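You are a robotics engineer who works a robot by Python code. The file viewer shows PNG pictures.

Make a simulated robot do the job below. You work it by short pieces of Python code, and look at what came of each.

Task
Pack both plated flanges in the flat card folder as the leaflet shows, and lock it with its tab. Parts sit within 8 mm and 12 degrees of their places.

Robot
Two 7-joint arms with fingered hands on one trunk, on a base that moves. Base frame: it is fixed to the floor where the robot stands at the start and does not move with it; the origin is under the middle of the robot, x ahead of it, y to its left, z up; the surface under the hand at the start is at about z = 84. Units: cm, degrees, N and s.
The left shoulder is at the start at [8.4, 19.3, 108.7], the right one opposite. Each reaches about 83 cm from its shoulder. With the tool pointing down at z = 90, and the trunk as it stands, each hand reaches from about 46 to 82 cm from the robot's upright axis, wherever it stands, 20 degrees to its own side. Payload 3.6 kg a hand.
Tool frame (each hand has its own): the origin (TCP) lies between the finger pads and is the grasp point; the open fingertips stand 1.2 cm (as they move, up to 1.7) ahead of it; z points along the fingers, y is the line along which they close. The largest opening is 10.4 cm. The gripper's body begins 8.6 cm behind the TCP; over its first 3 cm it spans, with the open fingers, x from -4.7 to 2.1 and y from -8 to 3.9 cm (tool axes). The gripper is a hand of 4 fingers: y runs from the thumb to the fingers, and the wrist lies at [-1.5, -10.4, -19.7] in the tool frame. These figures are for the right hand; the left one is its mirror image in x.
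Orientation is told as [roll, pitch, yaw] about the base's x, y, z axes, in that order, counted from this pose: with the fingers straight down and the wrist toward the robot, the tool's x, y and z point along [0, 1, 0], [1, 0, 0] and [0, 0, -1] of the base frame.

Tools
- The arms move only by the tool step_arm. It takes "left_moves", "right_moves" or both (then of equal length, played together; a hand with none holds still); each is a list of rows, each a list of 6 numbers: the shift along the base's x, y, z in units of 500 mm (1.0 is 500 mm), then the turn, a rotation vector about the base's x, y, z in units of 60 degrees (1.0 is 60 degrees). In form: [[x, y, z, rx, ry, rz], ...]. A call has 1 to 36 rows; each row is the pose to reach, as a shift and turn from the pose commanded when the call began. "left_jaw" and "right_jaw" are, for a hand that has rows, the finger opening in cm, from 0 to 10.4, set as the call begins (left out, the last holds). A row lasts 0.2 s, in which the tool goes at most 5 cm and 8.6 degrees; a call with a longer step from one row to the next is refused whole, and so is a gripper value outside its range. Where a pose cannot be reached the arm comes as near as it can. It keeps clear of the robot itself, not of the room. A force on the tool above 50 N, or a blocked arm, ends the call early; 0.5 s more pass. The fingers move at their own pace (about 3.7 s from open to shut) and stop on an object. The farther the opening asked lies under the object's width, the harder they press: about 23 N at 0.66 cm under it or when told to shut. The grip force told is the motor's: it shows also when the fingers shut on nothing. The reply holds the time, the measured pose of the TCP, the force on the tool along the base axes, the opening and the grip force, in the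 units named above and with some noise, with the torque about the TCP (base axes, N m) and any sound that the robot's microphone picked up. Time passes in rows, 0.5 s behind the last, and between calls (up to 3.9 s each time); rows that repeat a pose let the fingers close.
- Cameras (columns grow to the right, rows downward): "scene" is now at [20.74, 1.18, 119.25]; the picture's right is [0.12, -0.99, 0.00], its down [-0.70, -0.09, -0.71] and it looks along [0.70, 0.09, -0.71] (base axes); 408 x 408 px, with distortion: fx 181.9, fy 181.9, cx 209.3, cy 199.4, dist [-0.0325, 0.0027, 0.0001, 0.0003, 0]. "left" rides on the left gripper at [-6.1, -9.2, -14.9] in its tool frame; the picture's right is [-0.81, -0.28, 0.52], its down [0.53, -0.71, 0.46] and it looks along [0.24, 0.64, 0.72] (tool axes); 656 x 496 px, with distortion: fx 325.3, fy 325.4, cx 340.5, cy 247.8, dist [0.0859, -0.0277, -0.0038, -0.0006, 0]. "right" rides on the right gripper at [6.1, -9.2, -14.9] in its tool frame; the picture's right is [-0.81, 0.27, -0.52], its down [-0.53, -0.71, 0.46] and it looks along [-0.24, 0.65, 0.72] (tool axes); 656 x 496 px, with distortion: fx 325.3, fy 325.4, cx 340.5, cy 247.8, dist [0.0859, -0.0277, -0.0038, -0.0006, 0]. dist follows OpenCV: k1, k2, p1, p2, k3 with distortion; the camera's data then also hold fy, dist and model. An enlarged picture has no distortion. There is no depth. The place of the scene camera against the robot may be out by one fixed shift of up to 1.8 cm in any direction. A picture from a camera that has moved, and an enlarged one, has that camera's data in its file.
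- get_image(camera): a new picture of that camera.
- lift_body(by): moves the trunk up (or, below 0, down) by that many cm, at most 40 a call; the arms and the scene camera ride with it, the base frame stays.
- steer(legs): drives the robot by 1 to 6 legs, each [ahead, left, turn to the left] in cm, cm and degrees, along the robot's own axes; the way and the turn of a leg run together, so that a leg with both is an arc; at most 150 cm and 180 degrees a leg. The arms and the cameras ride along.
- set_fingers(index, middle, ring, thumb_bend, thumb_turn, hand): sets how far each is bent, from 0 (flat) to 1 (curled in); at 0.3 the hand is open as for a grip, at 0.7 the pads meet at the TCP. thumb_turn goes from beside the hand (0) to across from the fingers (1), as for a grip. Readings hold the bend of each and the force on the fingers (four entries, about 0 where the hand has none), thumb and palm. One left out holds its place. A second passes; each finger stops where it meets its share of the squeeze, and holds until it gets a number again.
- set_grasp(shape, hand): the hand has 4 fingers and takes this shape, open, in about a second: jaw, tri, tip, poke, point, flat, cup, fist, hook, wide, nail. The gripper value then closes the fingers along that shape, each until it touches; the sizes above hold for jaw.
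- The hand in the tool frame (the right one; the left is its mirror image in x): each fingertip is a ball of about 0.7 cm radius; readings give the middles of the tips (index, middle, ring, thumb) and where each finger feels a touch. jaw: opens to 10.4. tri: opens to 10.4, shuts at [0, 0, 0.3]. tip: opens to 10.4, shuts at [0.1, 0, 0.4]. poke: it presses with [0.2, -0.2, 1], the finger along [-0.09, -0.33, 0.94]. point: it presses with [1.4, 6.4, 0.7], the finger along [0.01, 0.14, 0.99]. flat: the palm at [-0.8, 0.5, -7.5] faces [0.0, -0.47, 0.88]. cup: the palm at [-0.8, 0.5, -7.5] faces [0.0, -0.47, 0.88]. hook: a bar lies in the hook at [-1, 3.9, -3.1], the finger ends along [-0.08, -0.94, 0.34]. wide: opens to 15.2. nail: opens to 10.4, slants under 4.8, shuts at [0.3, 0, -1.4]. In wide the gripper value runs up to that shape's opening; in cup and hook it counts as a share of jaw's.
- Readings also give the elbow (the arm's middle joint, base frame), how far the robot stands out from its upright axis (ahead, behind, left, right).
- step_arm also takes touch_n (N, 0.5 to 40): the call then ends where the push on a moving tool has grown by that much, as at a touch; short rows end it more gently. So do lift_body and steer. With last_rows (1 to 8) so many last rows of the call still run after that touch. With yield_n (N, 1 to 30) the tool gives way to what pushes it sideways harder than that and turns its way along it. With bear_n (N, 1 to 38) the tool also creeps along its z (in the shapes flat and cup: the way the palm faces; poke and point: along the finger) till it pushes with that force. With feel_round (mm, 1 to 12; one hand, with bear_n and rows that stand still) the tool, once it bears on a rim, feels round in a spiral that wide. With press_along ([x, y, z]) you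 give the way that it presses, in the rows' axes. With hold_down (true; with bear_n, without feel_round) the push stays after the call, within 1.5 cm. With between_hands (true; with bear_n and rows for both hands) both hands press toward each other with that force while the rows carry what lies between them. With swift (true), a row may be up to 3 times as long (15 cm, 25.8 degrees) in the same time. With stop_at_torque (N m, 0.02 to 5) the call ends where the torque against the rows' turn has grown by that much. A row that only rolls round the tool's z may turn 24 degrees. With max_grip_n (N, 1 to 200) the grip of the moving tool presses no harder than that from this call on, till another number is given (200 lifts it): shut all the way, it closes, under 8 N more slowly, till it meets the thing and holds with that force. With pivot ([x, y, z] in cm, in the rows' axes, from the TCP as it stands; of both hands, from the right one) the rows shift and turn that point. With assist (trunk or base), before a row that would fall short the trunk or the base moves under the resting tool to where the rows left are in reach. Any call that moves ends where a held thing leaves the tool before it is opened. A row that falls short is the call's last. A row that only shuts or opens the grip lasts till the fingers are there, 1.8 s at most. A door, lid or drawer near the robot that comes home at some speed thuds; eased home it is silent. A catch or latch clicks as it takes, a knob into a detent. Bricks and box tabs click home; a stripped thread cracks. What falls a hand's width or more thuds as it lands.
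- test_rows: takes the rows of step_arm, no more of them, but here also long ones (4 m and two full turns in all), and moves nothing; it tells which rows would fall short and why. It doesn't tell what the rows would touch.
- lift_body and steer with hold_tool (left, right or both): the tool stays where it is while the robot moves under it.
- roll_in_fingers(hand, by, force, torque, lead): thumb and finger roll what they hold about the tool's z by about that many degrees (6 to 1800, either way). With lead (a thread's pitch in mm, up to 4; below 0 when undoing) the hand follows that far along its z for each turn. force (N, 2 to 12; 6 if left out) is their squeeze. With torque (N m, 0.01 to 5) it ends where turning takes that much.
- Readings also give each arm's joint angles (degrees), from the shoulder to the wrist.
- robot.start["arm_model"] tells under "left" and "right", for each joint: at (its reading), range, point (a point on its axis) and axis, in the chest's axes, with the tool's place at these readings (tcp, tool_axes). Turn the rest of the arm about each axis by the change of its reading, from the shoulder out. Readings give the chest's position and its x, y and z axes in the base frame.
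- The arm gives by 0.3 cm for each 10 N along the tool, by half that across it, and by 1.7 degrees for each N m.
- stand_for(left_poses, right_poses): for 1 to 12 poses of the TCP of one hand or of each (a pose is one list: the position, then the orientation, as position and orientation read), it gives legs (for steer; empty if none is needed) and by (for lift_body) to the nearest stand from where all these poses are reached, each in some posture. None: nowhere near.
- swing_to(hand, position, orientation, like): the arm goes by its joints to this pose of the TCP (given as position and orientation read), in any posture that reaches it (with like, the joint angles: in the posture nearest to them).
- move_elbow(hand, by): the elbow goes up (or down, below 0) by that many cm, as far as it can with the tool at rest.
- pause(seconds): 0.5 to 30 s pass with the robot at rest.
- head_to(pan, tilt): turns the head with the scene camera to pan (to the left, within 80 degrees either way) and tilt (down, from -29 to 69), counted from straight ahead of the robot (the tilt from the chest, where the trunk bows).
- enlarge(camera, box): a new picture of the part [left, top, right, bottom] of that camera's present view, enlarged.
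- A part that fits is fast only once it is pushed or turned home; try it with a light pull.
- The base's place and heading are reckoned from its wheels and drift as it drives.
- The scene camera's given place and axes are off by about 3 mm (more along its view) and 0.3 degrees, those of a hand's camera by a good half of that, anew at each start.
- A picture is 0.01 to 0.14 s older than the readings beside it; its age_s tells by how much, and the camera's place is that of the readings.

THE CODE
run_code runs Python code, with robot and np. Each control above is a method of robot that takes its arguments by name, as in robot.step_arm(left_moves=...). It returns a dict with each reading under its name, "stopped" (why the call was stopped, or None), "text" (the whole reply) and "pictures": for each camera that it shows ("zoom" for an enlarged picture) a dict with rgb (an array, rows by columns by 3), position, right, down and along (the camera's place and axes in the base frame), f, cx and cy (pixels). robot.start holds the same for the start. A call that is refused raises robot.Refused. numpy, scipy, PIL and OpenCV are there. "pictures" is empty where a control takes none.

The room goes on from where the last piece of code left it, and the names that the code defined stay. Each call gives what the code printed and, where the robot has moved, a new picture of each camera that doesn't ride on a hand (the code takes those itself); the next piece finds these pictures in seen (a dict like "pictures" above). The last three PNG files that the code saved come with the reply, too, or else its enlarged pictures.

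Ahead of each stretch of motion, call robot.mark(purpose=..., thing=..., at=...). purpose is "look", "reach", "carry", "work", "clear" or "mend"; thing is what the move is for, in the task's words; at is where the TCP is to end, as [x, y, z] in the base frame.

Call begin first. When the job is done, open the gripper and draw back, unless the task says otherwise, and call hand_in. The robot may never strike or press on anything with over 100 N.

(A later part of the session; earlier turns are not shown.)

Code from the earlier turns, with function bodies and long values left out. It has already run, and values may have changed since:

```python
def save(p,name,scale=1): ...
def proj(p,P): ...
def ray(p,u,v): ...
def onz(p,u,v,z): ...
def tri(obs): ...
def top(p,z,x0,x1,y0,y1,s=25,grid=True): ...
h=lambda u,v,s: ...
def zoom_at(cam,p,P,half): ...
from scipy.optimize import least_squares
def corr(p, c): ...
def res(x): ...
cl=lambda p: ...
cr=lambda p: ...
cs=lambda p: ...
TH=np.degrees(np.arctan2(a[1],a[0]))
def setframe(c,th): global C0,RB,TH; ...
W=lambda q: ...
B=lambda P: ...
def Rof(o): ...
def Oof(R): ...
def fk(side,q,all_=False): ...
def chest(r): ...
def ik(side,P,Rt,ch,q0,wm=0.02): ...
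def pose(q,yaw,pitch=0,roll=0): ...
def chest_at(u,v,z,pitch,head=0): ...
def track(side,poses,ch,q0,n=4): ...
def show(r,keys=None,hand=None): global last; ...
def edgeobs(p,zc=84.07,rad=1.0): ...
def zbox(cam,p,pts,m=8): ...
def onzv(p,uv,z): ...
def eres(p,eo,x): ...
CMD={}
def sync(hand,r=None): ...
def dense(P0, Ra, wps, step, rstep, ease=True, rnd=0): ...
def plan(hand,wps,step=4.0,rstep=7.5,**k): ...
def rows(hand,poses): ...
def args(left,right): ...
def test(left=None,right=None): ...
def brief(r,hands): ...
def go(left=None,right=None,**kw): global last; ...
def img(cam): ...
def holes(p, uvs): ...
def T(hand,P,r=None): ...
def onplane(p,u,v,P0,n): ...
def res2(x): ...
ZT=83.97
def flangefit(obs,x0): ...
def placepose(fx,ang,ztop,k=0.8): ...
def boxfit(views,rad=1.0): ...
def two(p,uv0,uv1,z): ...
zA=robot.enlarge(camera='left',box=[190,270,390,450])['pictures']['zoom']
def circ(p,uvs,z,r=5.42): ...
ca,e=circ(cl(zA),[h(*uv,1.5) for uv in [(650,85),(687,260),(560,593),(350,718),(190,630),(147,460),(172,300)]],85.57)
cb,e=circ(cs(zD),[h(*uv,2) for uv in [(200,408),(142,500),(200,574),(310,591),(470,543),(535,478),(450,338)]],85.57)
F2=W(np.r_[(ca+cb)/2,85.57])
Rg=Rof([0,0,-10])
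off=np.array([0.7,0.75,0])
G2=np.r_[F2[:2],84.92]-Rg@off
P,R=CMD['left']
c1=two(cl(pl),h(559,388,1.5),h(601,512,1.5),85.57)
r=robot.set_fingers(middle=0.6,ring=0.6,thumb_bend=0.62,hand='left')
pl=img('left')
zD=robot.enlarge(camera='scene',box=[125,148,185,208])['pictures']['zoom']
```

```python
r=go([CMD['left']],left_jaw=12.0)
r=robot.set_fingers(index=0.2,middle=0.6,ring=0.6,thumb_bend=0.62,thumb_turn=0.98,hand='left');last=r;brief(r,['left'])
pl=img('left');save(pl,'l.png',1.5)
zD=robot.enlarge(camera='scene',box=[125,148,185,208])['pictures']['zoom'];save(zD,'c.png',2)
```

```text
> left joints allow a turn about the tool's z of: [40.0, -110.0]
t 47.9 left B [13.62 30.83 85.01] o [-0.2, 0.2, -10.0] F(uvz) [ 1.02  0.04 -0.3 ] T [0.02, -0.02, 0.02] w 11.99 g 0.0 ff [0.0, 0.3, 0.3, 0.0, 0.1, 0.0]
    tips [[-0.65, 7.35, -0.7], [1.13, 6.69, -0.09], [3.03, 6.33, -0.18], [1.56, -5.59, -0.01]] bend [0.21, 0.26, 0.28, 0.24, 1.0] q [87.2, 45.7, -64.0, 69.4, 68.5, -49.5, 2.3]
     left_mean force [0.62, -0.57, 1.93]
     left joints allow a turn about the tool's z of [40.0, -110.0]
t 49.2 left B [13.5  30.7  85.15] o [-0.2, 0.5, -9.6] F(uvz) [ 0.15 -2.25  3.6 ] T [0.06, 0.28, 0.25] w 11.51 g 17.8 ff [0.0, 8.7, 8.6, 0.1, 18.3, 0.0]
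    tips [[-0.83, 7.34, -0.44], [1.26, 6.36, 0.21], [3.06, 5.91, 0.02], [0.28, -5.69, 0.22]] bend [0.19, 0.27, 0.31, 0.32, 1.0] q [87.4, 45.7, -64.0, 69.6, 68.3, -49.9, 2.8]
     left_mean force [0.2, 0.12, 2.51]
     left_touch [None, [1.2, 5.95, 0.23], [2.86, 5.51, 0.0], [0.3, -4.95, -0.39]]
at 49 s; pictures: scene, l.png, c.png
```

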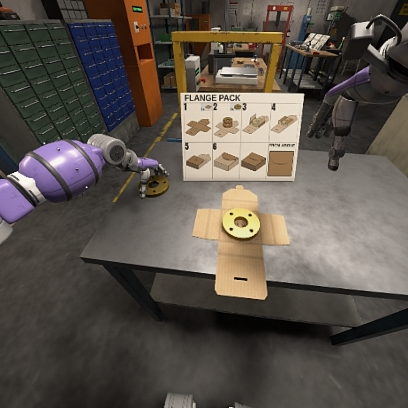

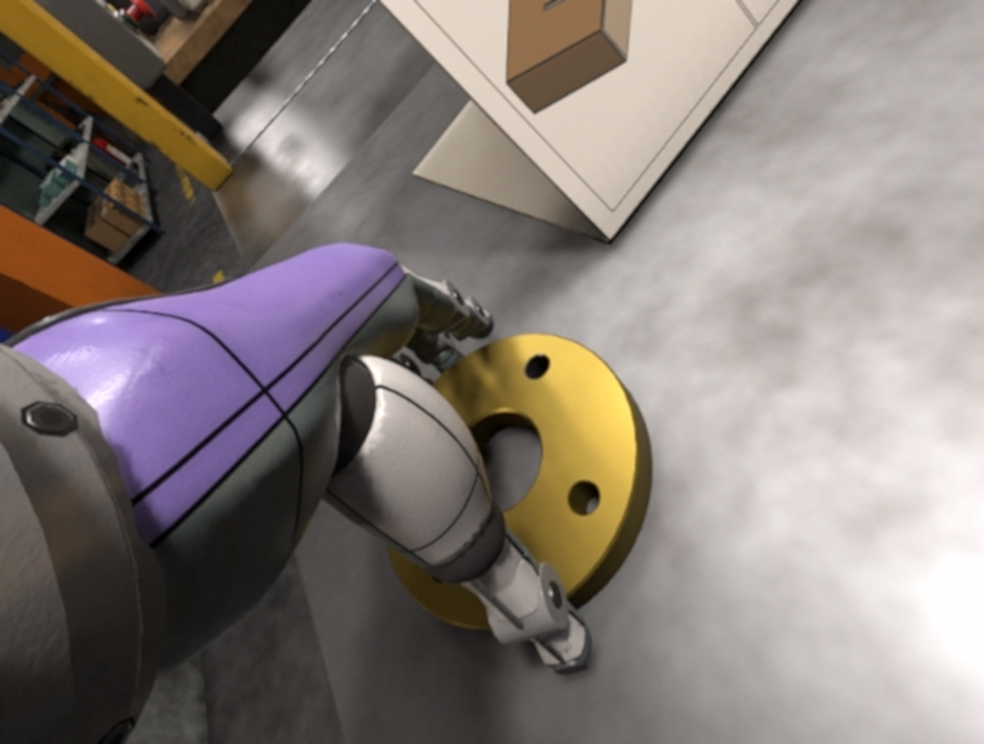

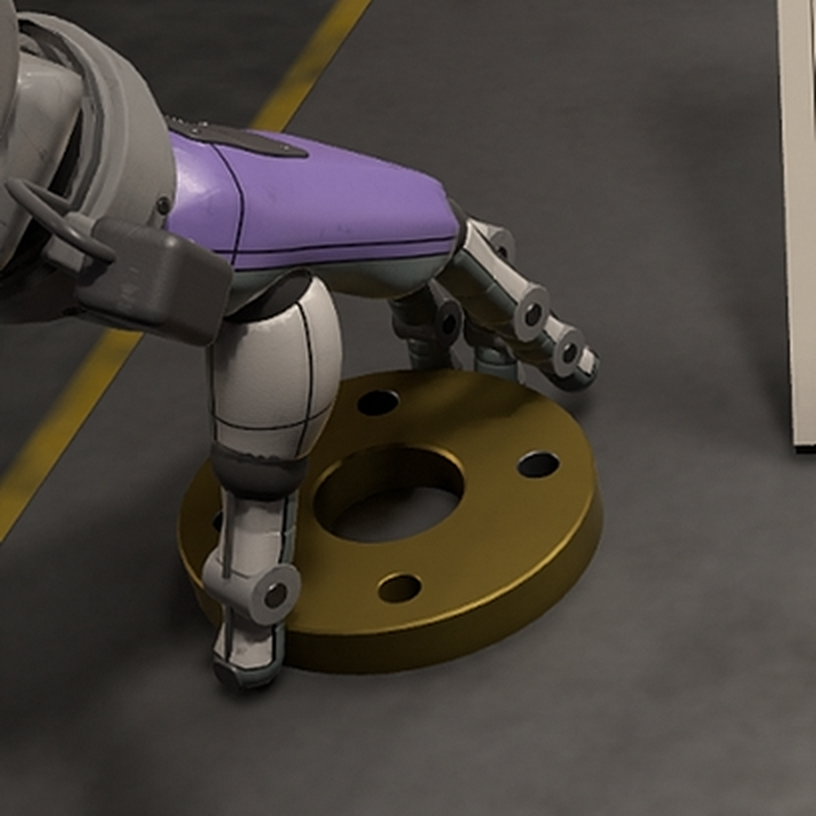

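```python
r=robot.set_fingers(middle=0.238,ring=0.285,thumb_turn=0.94,hand='left');last=r;brief(r,['left'])
r=robot.set_fingers(thumb_bend=0.65,hand='left');last=r;brief(r,['left'])
pl=img('left');save(pl,'l.png',1.5)
zD=robot.enlarge(camera='scene',box=[125,148,185,208])['pictures']['zoom'];save(zD,'c.png',2)
```

```text
t 50.4 left B [13.48 30.88 85.01] o [0.0, 0.2, -9.9] F(uvz) [-1.61  0.05  1.1 ] T [-0.02, 0.02, 0.01] w 11.63 g 0.6 ff [0.0, 0.0, 0.0, 0.1, 0.7, 0.0]
    tips [[-0.83, 7.34, -0.44], [1.19, 7.04, 0.24], [2.79, 6.32, -0.05], [-0.41, -5.79, 0.24]] bend [0.19, 0.23, 0.28, 0.33, 0.95] q [87.1, 45.8, -64.0, 69.6, 68.4, -49.5, 2.3]
     left_mean force [-0.65, -0.52, 1.12]
     left_touch [None, None, None, [-0.23, -5.07, -0.27]]
t 51.7 left B [13.46 30.84 85.04] o [-0.1, 0.2, -9.8] F(uvz) [-1.91  0.1   0.5 ] T [0.02, 0.01, 0.1] w 11.08 g 3.9 ff [0.1, 0.0, 2.7, 0.0, 5.0, 0.1]
    tips [[-0.83, 7.34, -0.44], [1.19, 7.04, 0.24], [2.83, 6.25, -0.17], [-0.1, -5.17, 0.32]] bend [0.19, 0.23, 0.28, 0.33, 0.98] q [87.2, 45.8, -64.0, 69.6, 68.3, -49.6, 2.6]
     left_mean force [-1.9, 0.6, 0.98]
     left_touch [None, None, [2.68, 5.79, -0.27], [-0.1, -4.68, 0.04]]
at 52 s; pictures: scene, l.png, c.png
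```

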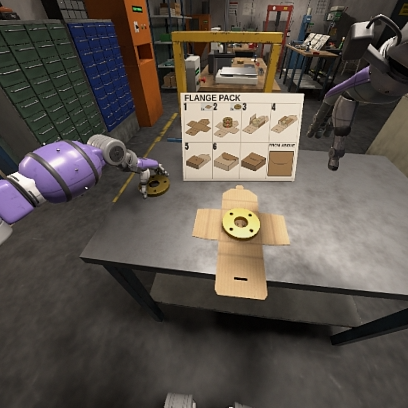

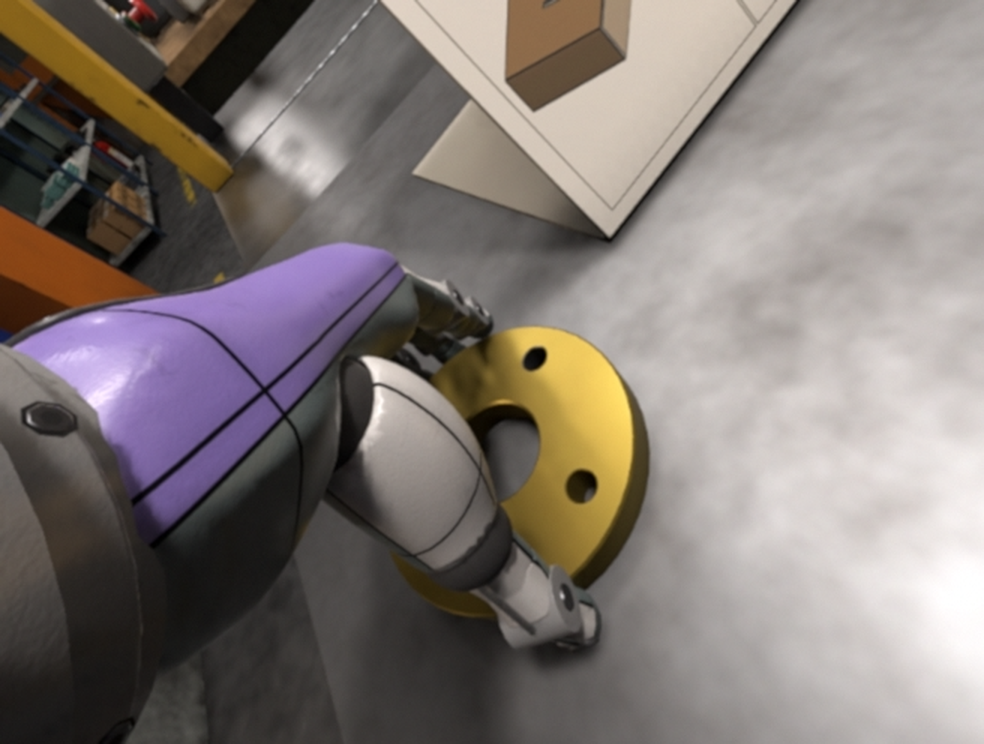

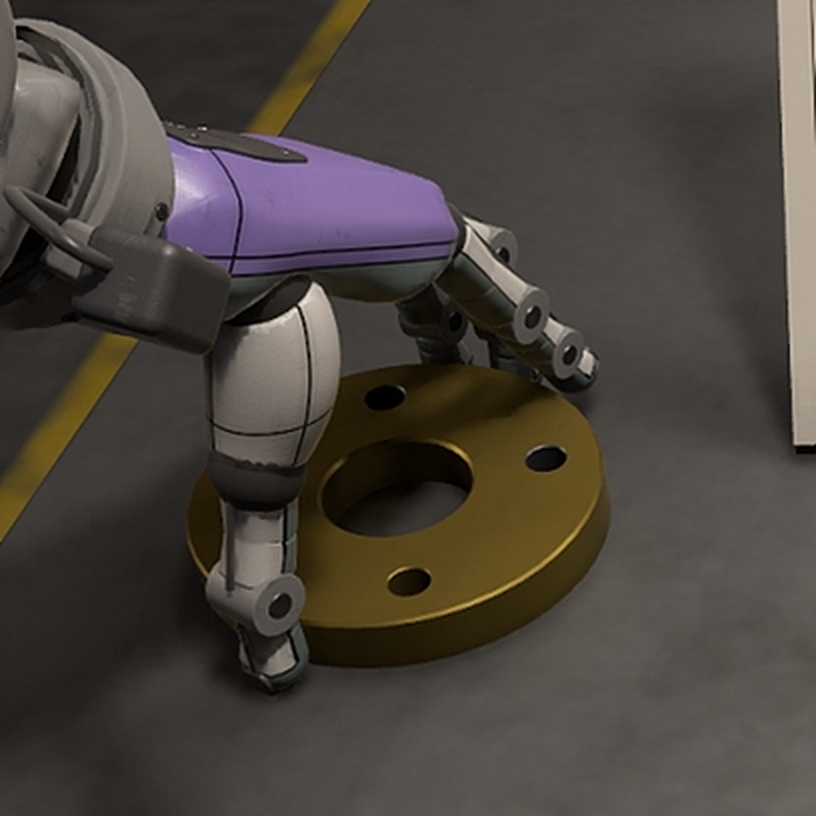

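```python
r=robot.set_fingers(middle=0.6,ring=0.6,thumb_bend=0.65,hand='left');last=r;brief(r,['left'])
pl=img('left');save(pl,'l.png',1.5)
zD=robot.enlarge(camera='scene',box=[125,148,185,208])['pictures']['zoom'];save(zD,'c.png',2)
```

```text
t 52.7 left B [13.67 30.64 85.05] o [-0.3, -0.3, -9.9] F(uvz) [ 1.13 -1.19  1.6 ] T [-0.06, -0.26, 0.11] w 11.44 g 9.1 ff [0.1, 9.4, 2.1, 0.0, 6.8, 0.0]
    tips [[-0.83, 7.34, -0.44], [1.42, 6.25, 0.36], [2.68, 5.94, -0.04], [0.02, -5.7, 0.12]] bend [0.19, 0.28, 0.31, 0.38, 0.98] q [87.0, 45.8, -63.9, 69.8, 68.3, -49.0, 2.6]
     left_mean force [1.58, -0.52, 1.42]
     left_touch [None, [1.24, 6.24, 0.66], [2.46, 5.44, 0.04], [0.15, -4.96, -0.09]]
at 53 s; pictures: scene, l.png, c.png
```

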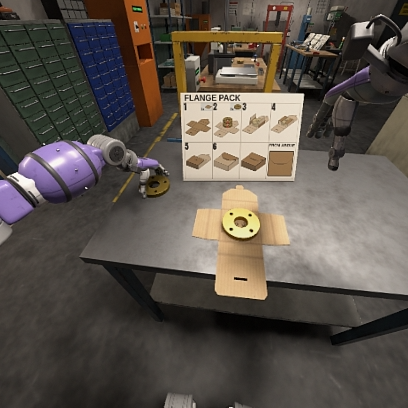

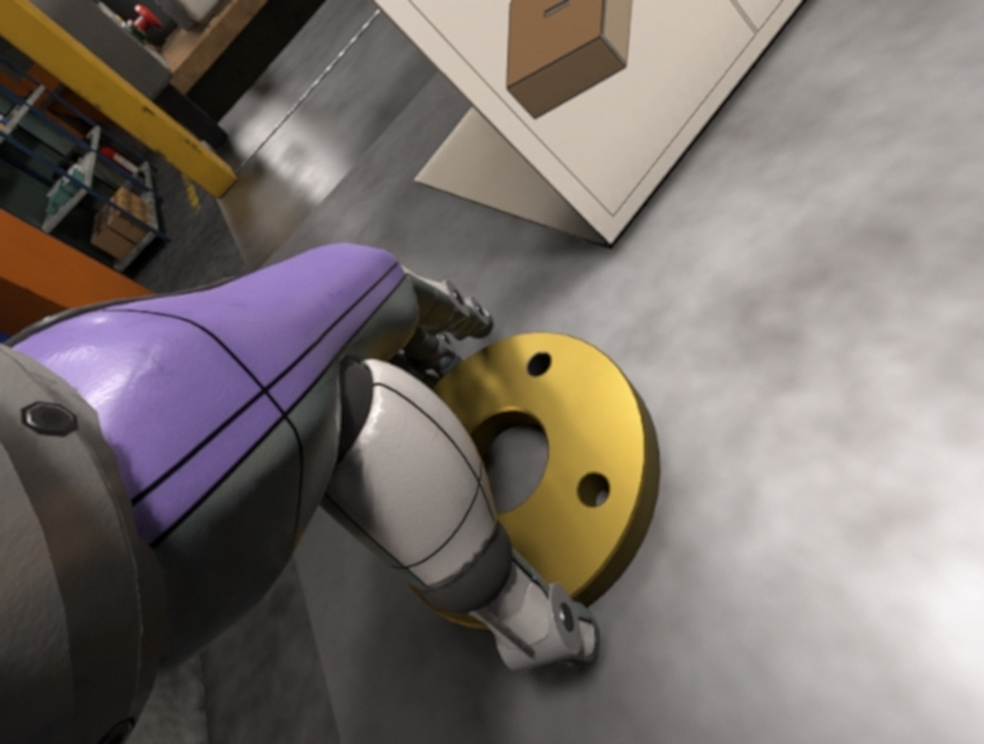

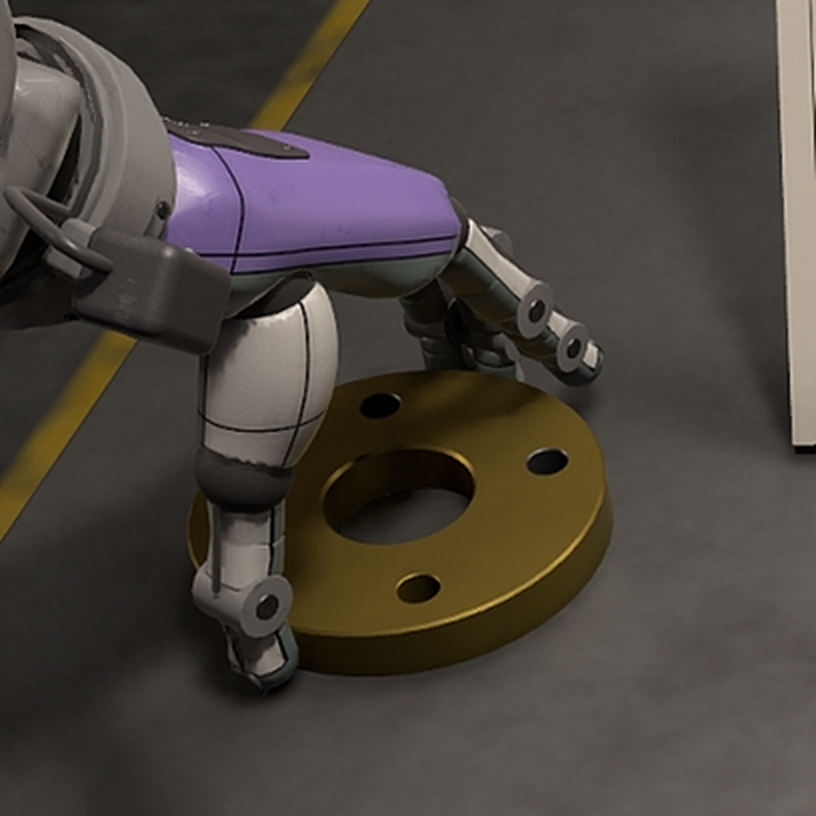

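```python
r=robot.pause(seconds=0.8);last=r;brief(r,['left'])
pl=img('left');save(pl,'l.png',1.5)
```

```text
t 53.5 left B [13.69 30.81 85.18] o [0.0, -0.5, -10.0] F(uvz) [ 1.9  -0.81  2.6 ] T [-0.01, -0.35, -0.05] w 11.5 g 7.1 ff [0.0, 8.7, 1.8, 0.1, 4.5, 0.0]
    tips [[-0.83, 7.34, -0.44], [1.32, 6.07, 0.37], [2.59, 5.6, -0.02], [-1.04, -5.7, 0.04]] bend [0.19, 0.29, 0.33, 0.38, 0.93] q [87.0, 46.0, -63.8, 69.8, 68.4, -48.9, 2.1]
     left_mean force [2.35, -0.48, 2.81]
     left_touch [None, [1.05, 6.08, 0.9], [2.42, 5.02, 0.05], [-0.82, -5.06, -0.07]]
at 54 s; pictures: scene, l.png
```

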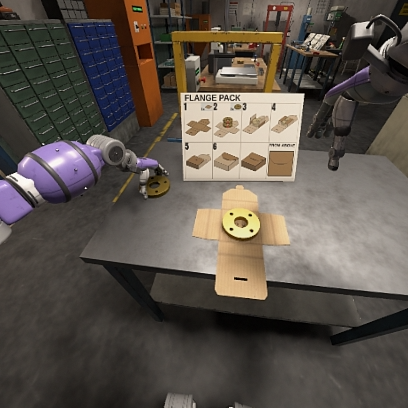

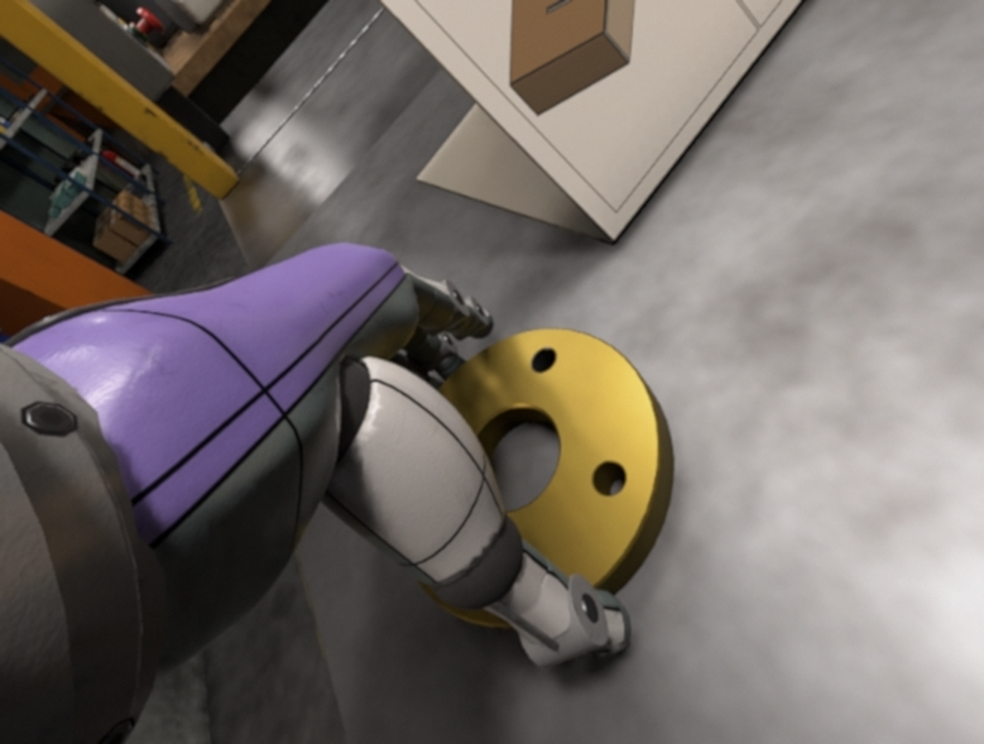

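```python
c1=two(cl(pl),h(543,360,1.5),h(609,479,1.5),85.57);print(c1,T('left',c1[0]))
F2=c1[0]
Rg=Rof([-5,0,-10]);G2=np.r_[F2[:2],85.18]-Rof([0,0,-10])@np.array([0.95,0.25,0])
P,R=CMD['left']
r=robot.set_grasp(shape='wide',hand='left');last=r;brief(r,['left'])
r=go(plan('left',[(G2,Rg)],step=0.5,rstep=2),left_jaw=12.2)
pl=img('left');save(pl,'l.png',1.5)
```

```text
(array([78.54, 21.92, 85.57]), np.float64(-51.65513580889699), np.float64(4.028016678046597)) [ 0.09  0.18 -0.39]
t 54.4 left B [13.61 30.83 84.9 ] o [-0.2, 0.1, -9.9] F(uvz) [ 0.66 -0.31  0.3 ] T [-0.02, -0.01, -0.04] w 11.69 g 0.1 ff [0.1, 0.0, 0.0, 0.0, 0.1, 0.1]
    tips [[-0.71, 7.32, -0.42], [1.31, 6.67, -0.07], [2.72, 6.31, -0.16], [-0.89, -6.31, -0.15]] bend [0.19, 0.26, 0.28, 0.15, 0.96] q [87.0, 45.9, -64.0, 69.7, 68.4, -49.3, 2.4]
  > left joints allow a turn about the tool's z of: [40.0, -110.0]
t 55.9 left B [13.37 30.03 85.02] o [-5.0, 0.1, -9.9] F(uvz) [-0.51 -0.63 -0.9 ] T [0.05, 0.0, 0.04] w 12.43 g 0.1 ff [0.0, 0.1, 0.0, 0.1, 0.0, 0.1]
    tips [[-0.65, 6.7, -0.19], [1.11, 6.8, -0.05], [2.71, 6.88, -0.46], [0.04, -7.11, -0.43]] bend [0.26, 0.25, 0.24, 0.0, 1.0] q [86.4, 45.2, -62.1, 67.6, 74.0, -49.8, -0.6]
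     left joints allow a turn about the tool's z of [40.0, -110.0]
at 56 s; pictures: scene, l.png
```

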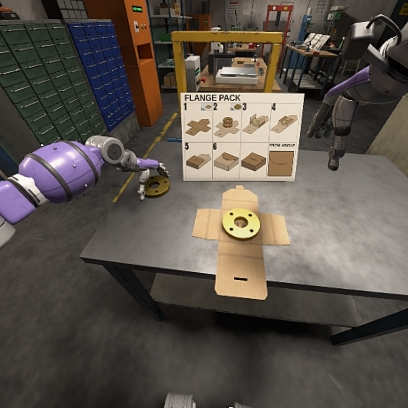

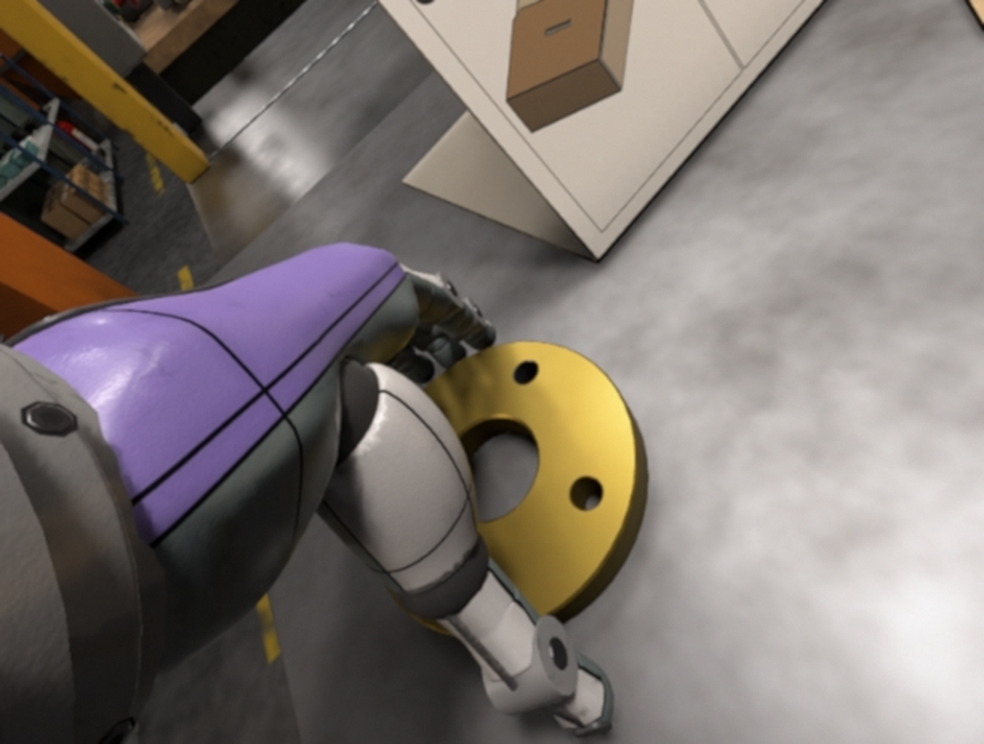

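```python
c1=two(cl(pl),h(526,372,1.5),h(586,493,1.5),85.57);print(c1,T('left',c1[0]))
G2=G2+[0,0,0.05]
r=go([(G2,Rg)]*3,left_jaw=8.5)
pl=img('left');save(pl,'l.png',1.5)
zD=robot.enlarge(camera='scene',box=[125,148,185,208])['pictures']['zoom'];save(zD,'c.png',2)
```

```text
(array([78.54, 21.77, 85.57]), np.float64(-52.18130338741195), np.float64(4.005101892162816)) [ 0.72  0.25 -0.62]
  > left joints allow a turn about the tool's z of: [40.0, -110.0]
t 57.4 left B [13.45 29.89 85.28] o [-5.1, 0.1, -10.0] F(uvz) [ 0.81 -0.64  3.2 ] T [0.0, 0.05, -0.09] w 10.57 g 23.1 ff [12.0, 6.8, 3.3, 0.1, 20.9, 0.0]
    tips [[-0.72, 5.84, 0.14], [1.07, 6.07, 0.37], [2.78, 5.78, 0.04], [0.05, -5.89, 0.15]] bend [0.31, 0.29, 0.32, 0.3, 0.97] q [86.6, 45.2, -62.0, 67.6, 74.2, -50.1, -0.8]
     left_mean force [1.45, -0.43, 3.39]
     left_touch [[-0.45, 5.44, -0.13], [1.08, 5.59, 0.31], [2.57, 5.3, -0.04], [0.04, -5.3, -0.22]]
     left joints allow a turn about the tool's z of [40.0, -110.0]
at 57 s; pictures: scene, l.png, c.png
```

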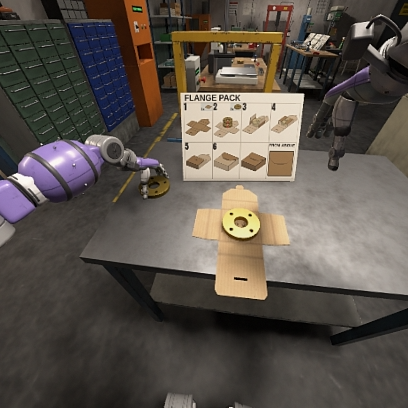

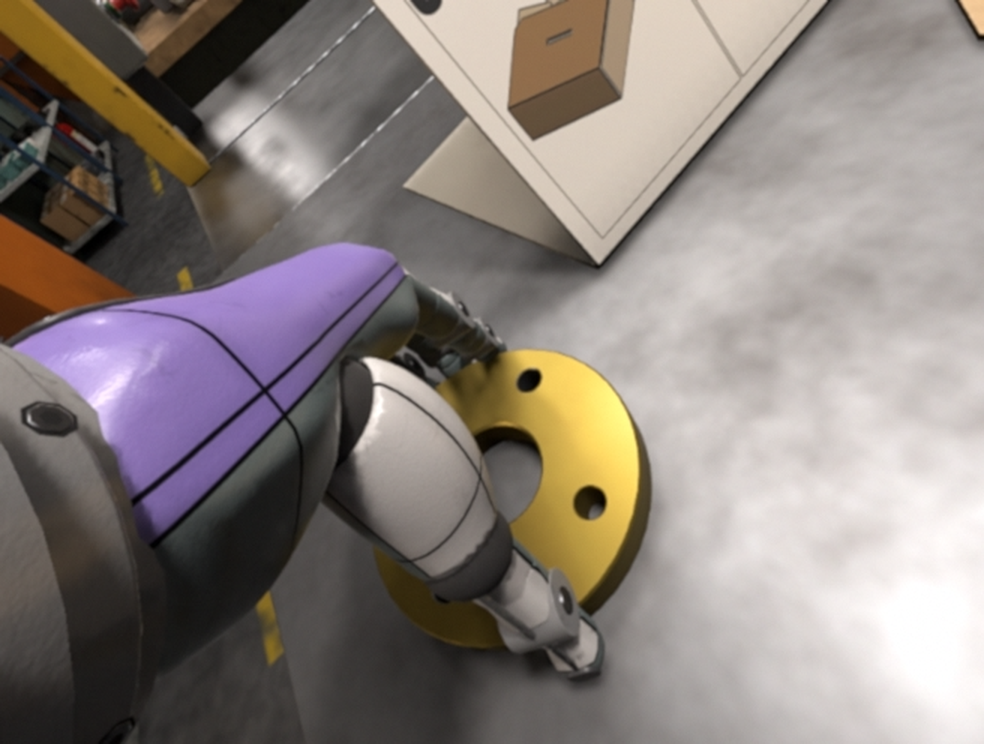

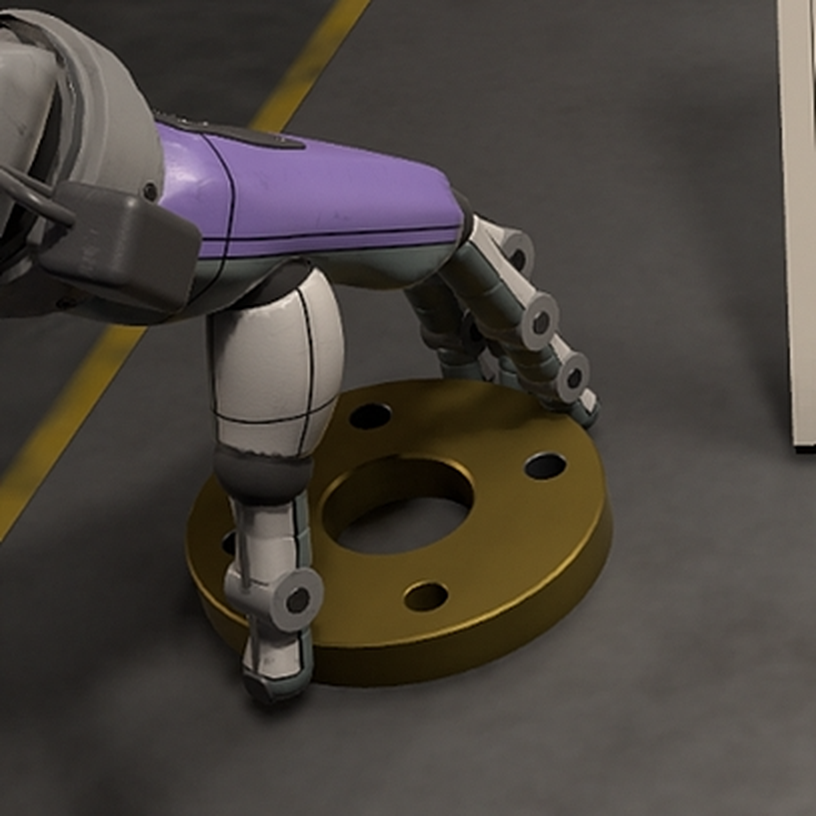

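```python
c1=two(cl(pl),h(529,380,1.5),h(590,502,1.5),85.57);print(c1,T('left',c1[0]))
ct=T('left',c1[0]);G2=CMD['left'][0]+Rof([0,0,-10])@np.array([ct[0]-1.2,ct[1]-0.55,0])
r=go([(CMD['left'][0],Rg),((CMD['left'][0]*0.7+G2*0.3),Rg),((CMD['left'][0]*0.3+G2*0.7),Rg),(G2,Rg)],left_jaw=12.5)
r=robot.set_fingers(index=0.19,thumb_bend=0.33,thumb_turn=0.97,hand='left');last=r;brief(r,['left'])
pl=img('left');save(pl,'l.png',1.5)
```

```text
(array([78.4 , 21.87, 85.57]), np.float64(-52.15168749136279), np.float64(3.9975091085719496)) [ 0.92 -0.02 -0.37]
  > left joints allow a turn about the tool's z of: [40.0, -110.0]
t 59.5 left B [12.84 30.01 85.02] o [-5.0, 0.1, -9.9] F(uvz) [ 0.48 -0.18 -0.8 ] T [0.01, 0.02, -0.01] w 12.38 g 0.0 ff [0.0, 0.2, 0.0, 0.0, 0.0, 0.0]
    tips [[-0.58, 6.88, -0.3], [1.12, 6.95, -0.19], [2.84, 7.0, -0.56], [-0.02, -6.97, -0.34]] bend [0.24, 0.24, 0.23, 0.0, 1.0] q [85.7, 46.5, -62.1, 70.1, 73.3, -49.7, 0.9]
     left joints allow a turn about the tool's z of [40.0, -110.0]
t 60.3 left B [12.85 30.01 85.04] o [-5.0, 0.1, -9.9] F(uvz) [ 0.67  1.01 -0.3 ] T [-0.01, -0.02, -0.02] w 11.54 g 0.1 ff [0.1, 0.0, 0.1, 0.0, 0.0, 0.0]
    tips [[-0.8, 7.5, -0.39], [1.12, 6.95, -0.19], [2.84, 7.0, -0.56], [-0.49, -5.65, 0.34]] bend [0.19, 0.24, 0.23, 0.33, 0.95] q [85.7, 46.5, -62.1, 70.0, 73.3, -49.8, 0.9]
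     left_mean force [0.22, -0.12, -0.03]
at 60 s; pictures: scene, l.png
```

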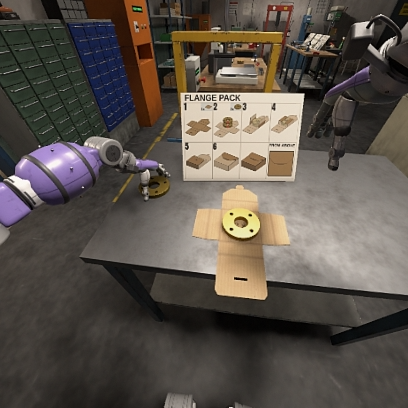

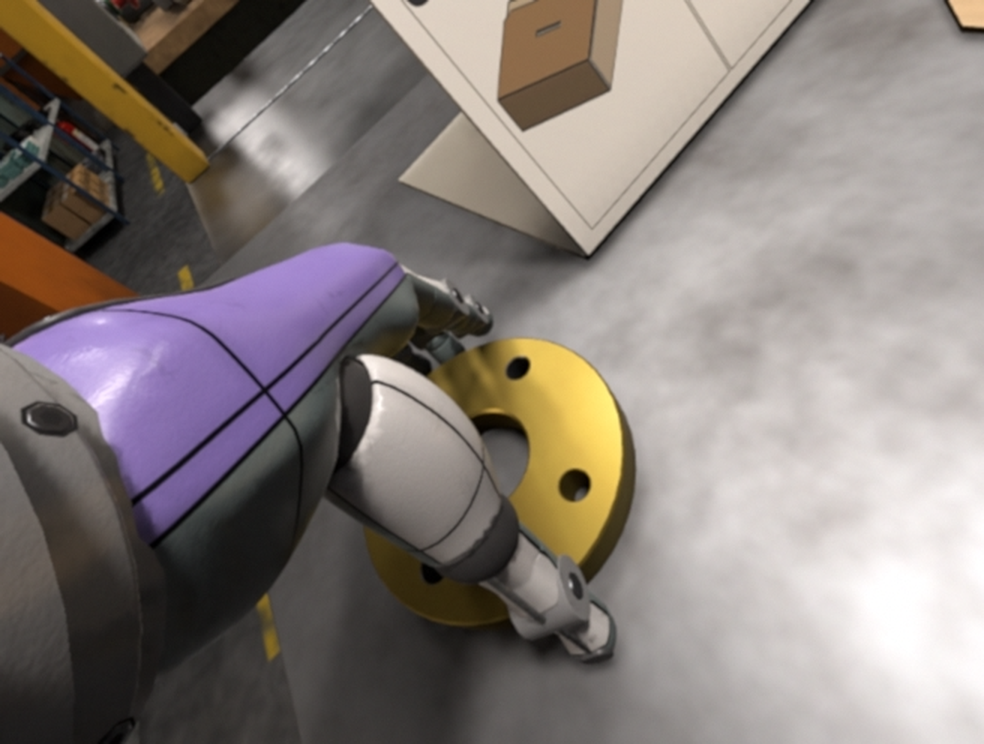

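```python
c1=two(cl(pl),h(518,368,1.5),h(575,485,1.5),85.57);ct=T('left',c1[0]);print(c1,ct)
G2=CMD['left'][0]+Rof([0,0,-10])@np.array([ct[0]-1.05,ct[1]-0.6,-0.17])
r=go([(G2,Rg)])
r=robot.set_fingers(middle=0.55,ring=0.55,thumb_bend=0.6,hand='left');last=r;brief(r,['left'])
pl=img('left');save(pl,'l.png',1.5)
zD=robot.enlarge(camera='scene',box=[125,148,185,208])['pictures']['zoom'];save(zD,'c.png',2)
```

```text
(array([78.4 , 21.92, 85.57]), np.float64(-52.00271534690914), np.float64(3.9761131280060984)) [ 1.04  0.57 -0.62]
  > left joints allow a turn about the tool's z of: [40.0, -120.0]
t 61.0 left B [12.66 29.87 85.25] o [-5.0, 0.1, -9.9] F(uvz) [-0.37 -0.45 -0.2 ] T [0.01, 0.02, -0.01] w 11.55 g 0.1 ff [0.1, 0.5, 0.0, 0.0, 0.0, 0.0]
    tips [[-0.83, 7.36, -0.53], [1.11, 7.05, -0.21], [2.84, 7.0, -0.56], [-0.49, -5.65, 0.34]] bend [0.19, 0.24, 0.23, 0.33, 0.95] q [85.8, 46.7, -62.0, 70.6, 73.2, -50.0, 1.2]
     left_touch [None, [1.25, 6.35, -0.23], None, None]
     left joints allow a turn about the tool's z of [40.0, -120.0]
t 62.3 left B [12.77 29.89 85.29] o [-5.0, 0.3, -10.1] F(uvz) [ 0.5  -3.83  2.4 ] T [0.06, 0.11, 0.07] w 11.27 g 14.1 ff [0.1, 6.1, 7.7, 0.0, 13.9, 0.0]
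    tips [[-0.83, 7.36, -0.53], [1.2, 6.5, 0.17], [3.28, 6.23, -0.14], [0.06, -5.26, 0.25]] bend [0.19, 0.27, 0.29, 0.33, 0.99] q [86.0, 46.5, -62.0, 70.4, 73.2, -50.2, 1.4]
     left_mean force [1.24, -1.33, 0.92]
     left_touch [None, [1.3, 6.06, 0.11], [3.15, 5.78, -0.24], [0.06, -4.74, -0.23]]
at 62 s; pictures: scene, l.png, c.png
```

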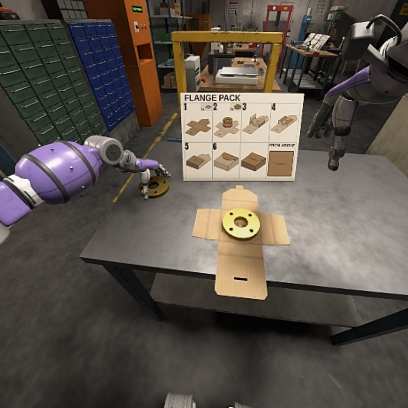

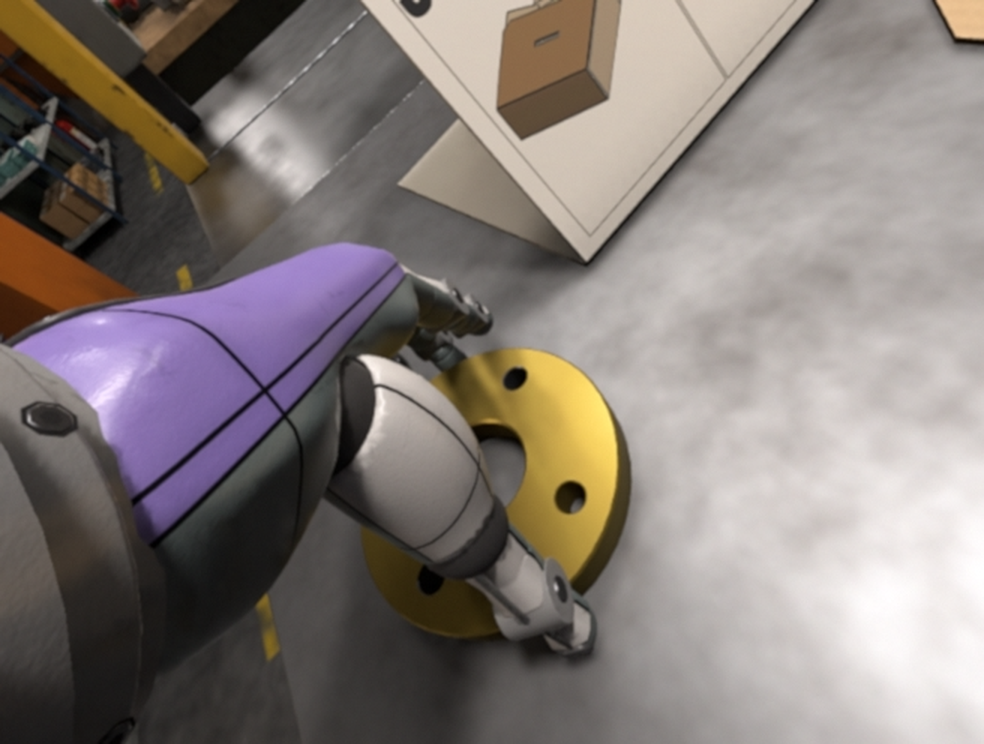

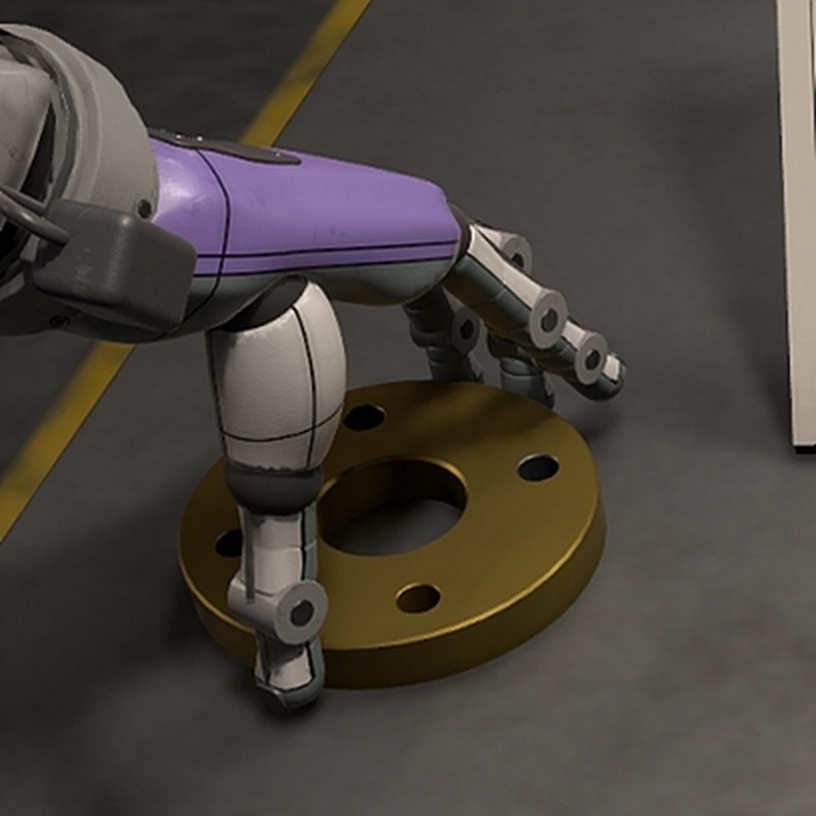

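```python
r=robot.set_fingers(thumb_bend=0.65,hand='left');last=r;brief(r,['left'])
pl=img('left');save(pl,'l.png',1.5)
```

```text
t 63.3 left B [12.68 29.96 85.34] o [-4.9, -0.2, -9.8] F(uvz) [-0.95 -2.79  0.6 ] T [-0.01, -0.21, 0.09] w 11.91 g 7.1 ff [0.0, 1.9, 5.2, 0.1, 8.3, 0.0]
    tips [[-0.83, 7.36, -0.53], [0.98, 6.09, 0.18], [3.24, 5.76, -0.13], [1.03, -5.87, 0.05]] bend [0.19, 0.29, 0.31, 0.38, 1.0] q [85.7, 46.8, -62.0, 70.7, 73.0, -49.7, 1.5]
     left_mean force [1.12, -1.39, 1.04]
     left_touch [None, [1.16, 5.62, 0.21], [3.09, 5.26, -0.1], [1.1, -5.24, -0.31]]
at 63 s; pictures: scene, l.png
```

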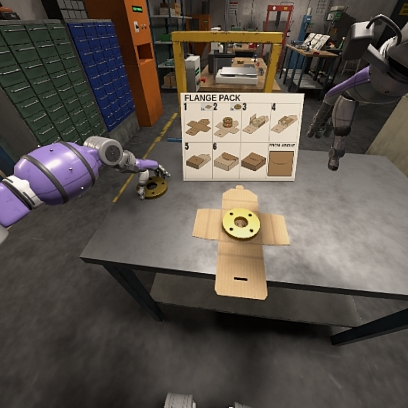

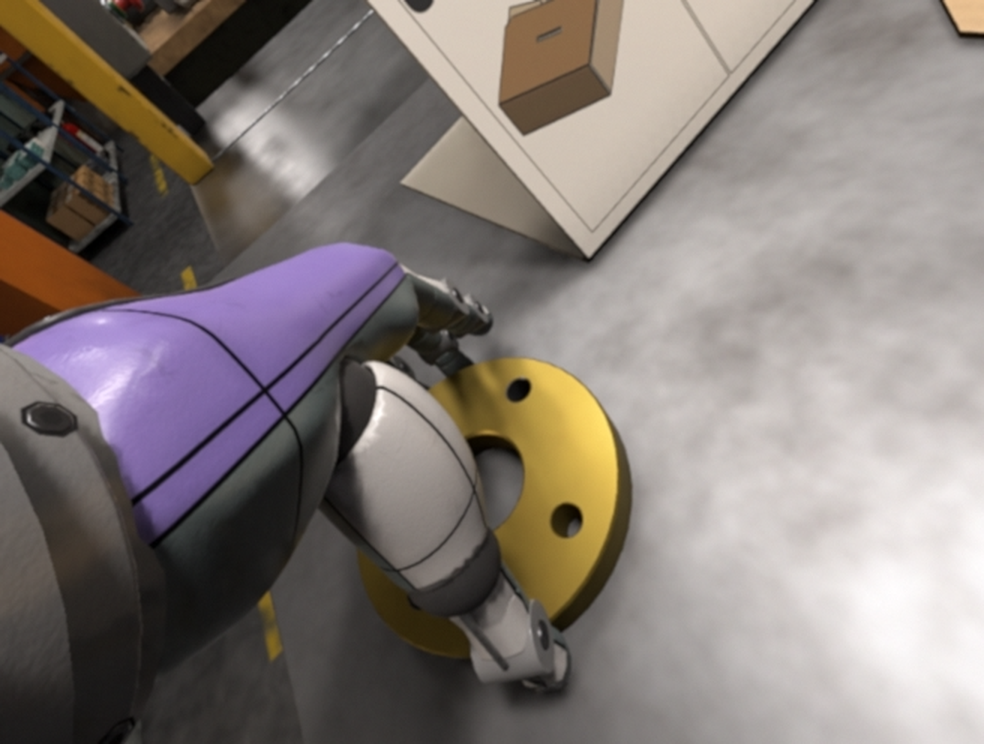

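```python
c1=two(cl(pl),h(519,389,1.5),h(566,520,1.5),85.57);print(c1,B(c1[0]));F2=c1[0];A2=c1[1]
ch=chest(last);print(B(ch[0]))
PRs=W([-1,-25,97]);ORs=[0,0,TH+90]
q1,e,m=ik('right',PRs,Rof(ORs),ch,np.array([62,60,-75,95,87,-55,-45.]));print(q1,e,m)
q0=np.array(last['right_joint angles'])
for t in np.linspace(0,1,11):
    p,R,pts=fk('right',q0+(q1-q0)*t,True);print(round(t,1),B(ch[0]+ch[1]@p),B(ch[0]+ch[1]@pts[5]),B(ch[0]+ch[1]@pts[3]))
def flpose(c,zb,yaw,al,off=np.array([0.03,3.7,1.27])):
    # TCP pose when the flange (centre c, underside at zb) is tipped by al about its far lower edge
    R0_=Rof([0,0,yaw]);E=np.r_[c[:2],zb]+R0_[:,1]*5.42;R=Rof([0,al,yaw]);return E-R@(off+[0,5.42,0]),R
q=np.array(last['left_joint angles'])
for c,zb,yaw,al in [(F2,ZT,-10,0),(F2,ZT,-10,25),(W([9,29,0]),ZT+.4,-12,38),(W([4,26,0]),ZT+1,-18,50),(W([1,15,0]),ZT+3,-45,50),(W([0,0,0]),86.5,-78,50),(W([0,0,0]),86,-78,25),(W([0,0,0]),85.87,-78,0)]:
    P,R=flpose(c,zb,yaw,al);q,e,m=ik('left',P,R,ch,q);print(B(P),B(P+R@[1.5,-10.4,-19.7]),q,round(e,2),round(m))
```

```text
(array([77.83, 22.39, 85.57]), np.float64(-56.1347842331801), np.float64(4.014977024535898)) [13.26 31.4  85.57]
[-47.16   3.94 119.22]
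[ 99.73  57.87 -66.17  77.65 114.53 -85.9  -72.93] 0.00015677401610383944 29.103264061064664
0.0 [ -0.11 -12.6  110.95] [-10.61 -13.93 130.66] [-22.4  -36.19 116.41]
0.1 [ -3.36  -4.16 111.07] [ -8.65 -15.44 129.64] [-22.88 -36.68 116.08]
0.2 [ -5.94   1.93 116.81] [ -6.83 -17.12 128.5 ] [-23.37 -37.17 115.76]
0.3 [ -4.48   3.35 125.92] [ -5.17 -18.97 127.25] [-23.88 -37.64 115.46]
0.4 [  1.95  -0.77 133.68] [ -3.69 -20.96 125.9 ] [-24.41 -38.1  115.18]
0.5 [ 11.14  -9.2  135.59] [ -2.41 -23.1  124.46] [-24.95 -38.56 114.92]
0.6 [ 18.93 -18.92 129.86] [ -1.35 -25.37 122.96] [-25.5  -39.   114.67]
0.7 [ 21.62 -26.38 118.53] [ -0.52 -27.75 121.42] [-26.06 -39.44 114.44]
0.8 [ 17.9  -29.35 106.36] [  0.08 -30.24 119.85] [-26.64 -39.86 114.22]
0.9 [  9.29 -28.03  98.31] [  0.42 -32.81 118.28] [-27.22 -40.28 114.03]
1.0 [ -1. -25.  97.] [  0.5  -35.45 116.73] [-27.82 -40.68 113.85]
[ 9.75 32.58 85.24] [  0.41  37.39 104.94] [ 82.83  53.97 -62.53  81.04  67.18 -49.06   6.56] 0.0 63
[11.07 32.13 88.98] [ 10.52  33.9  111.22] [102.9   34.66 -73.2   49.19  76.73 -76.99  -5.2 ] 0.0 38
[ 8.07 29.33 90.99] [ 12.28  29.31 112.91] [111.26  28.07 -89.04  43.65  87.7  -86.17  -4.39] 0.0 29
[ 4.46 25.73 92.77] [ 12.63  23.24 113.4 ] [ 117.     21.55 -103.68   43.75   98.95  -93.58   -4.61] 0.0 21
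[ 1.29 14.55 94.77] [  7.44   8.63 115.4 ] [ 122.7    13.79 -107.58   61.69  101.19  -91.45   -7.14] 0.0 24
[-0.   -0.53 94.3 ] [  1.93  -8.85 114.93] [ 119.48  -10.2  -103.66   49.54   95.2   -92.52  -27.13] 0.0 13
[-0.15  2.3  91.01] [  1.29   3.48 113.25] [112.59  14.97 -92.73  77.11  91.71 -74.34 -24.53] 0.0 38
[-0.22  3.69 87.14] [  0.74  14.16 106.84] [ 96.12  30.53 -79.66  85.54  94.67 -57.65 -39.28] 0.0 54
at 63 s; pictures: none, as the robot has not moved
```

```python
Rg=Rof([0,0,-10]);G2=np.r_[F2[:2],85.3]-Rg@np.array([0.03,3.65,0])
robot.mark(purpose='mend',thing='second plated flange',at=G2.tolist())
P,R=CMD['left']
r=go([(P,R)]+plan('left',[(P+[0,0,2.4],Rg)],step=1.0),left_jaw=12.8)
r=robot.set_grasp(shape='tri',hand='left');last=r;brief(r,['left'])
robot.mark(purpose='reach',thing='right side flap of the folder',at=PRs.tolist())
r=robot.swing_to(hand='right',position=PRs.tolist(),orientation=[0.,0.,float(TH+90)],like=[float(v) for v in q1]);last=r;brief(r,['right']);CMD['right']=(PRs,Rof(ORs))
pl=img('left');save(pl,'l.png',1.5);pr=img('right');save(pr,'r.png',1.5)
```

```text
> left joints allow a turn about the tool's z of: [50.0, -120.0]
t 67.1 left B [12.83 30.03 87.59] o [0.0, -0.1, -9.9] F(uvz) [-0.25  0.34  0.5 ] T [-0.01, 0.01, 0.0] w 12.21 g 0.0 ff [0.0, 0.0, 0.1, 0.0, 0.2, 0.1]
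    tips [[-0.59, 6.98, -0.24], [1.06, 7.1, -0.27], [2.84, 7.21, -0.79], [-0.02, -7.1, -0.5]] bend [0.21, 0.24, 0.22, 0.0, 1.0] q [89.2, 48.8, -65.0, 76.6, 67.2, -52.1, 7.7]
     left joints allow a turn about the tool's z of [50.0, -120.0]
t 68.0 left B [12.81 30.02 87.55] o [-0.1, -0.1, -9.9] F(uvz) [-0.33 -0.15  0.8 ] T [-0.01, 0.02, -0.02] w 10.17 g 0.0 ff [0.0, 0.0, 0.1, 0.1, 0.0, 0.1]
    tips [[-0.91, 5.67, 0.27], [0.83, 5.99, 0.39], [2.46, -0.72, -4.86], [-0.08, -6.01, 0.07]] bend [0.31, 0.3, 0.91, 0.24, 0.97] q [89.1, 48.8, -65.0, 76.6, 67.2, -52.1, 7.6]
t 73.5 right B [ -0.95 -25.03  97.01] o [0.0, 0.2, 99.0] F(uvz) [-0.04 -0.9  -0.8 ] T [0.01, -0.01, -0.02] w 10.36 g 0.1 ff [0.0, 0.0, 0.0, 0.0, 0.0, 0.0]
    tips [[0.58, 5.76, 0.26], [-1.08, 5.89, 0.44], [-2.87, 5.93, 0.04], [-0.05, -5.92, 0.15]] bend [0.3, 0.3, 0.3, 0.3, 0.97] q [96.9, 57.1, -61.4, 77.8, 112.1, -87.7, -71.9]
at 73 s; pictures: scene, l.png, r.png
```

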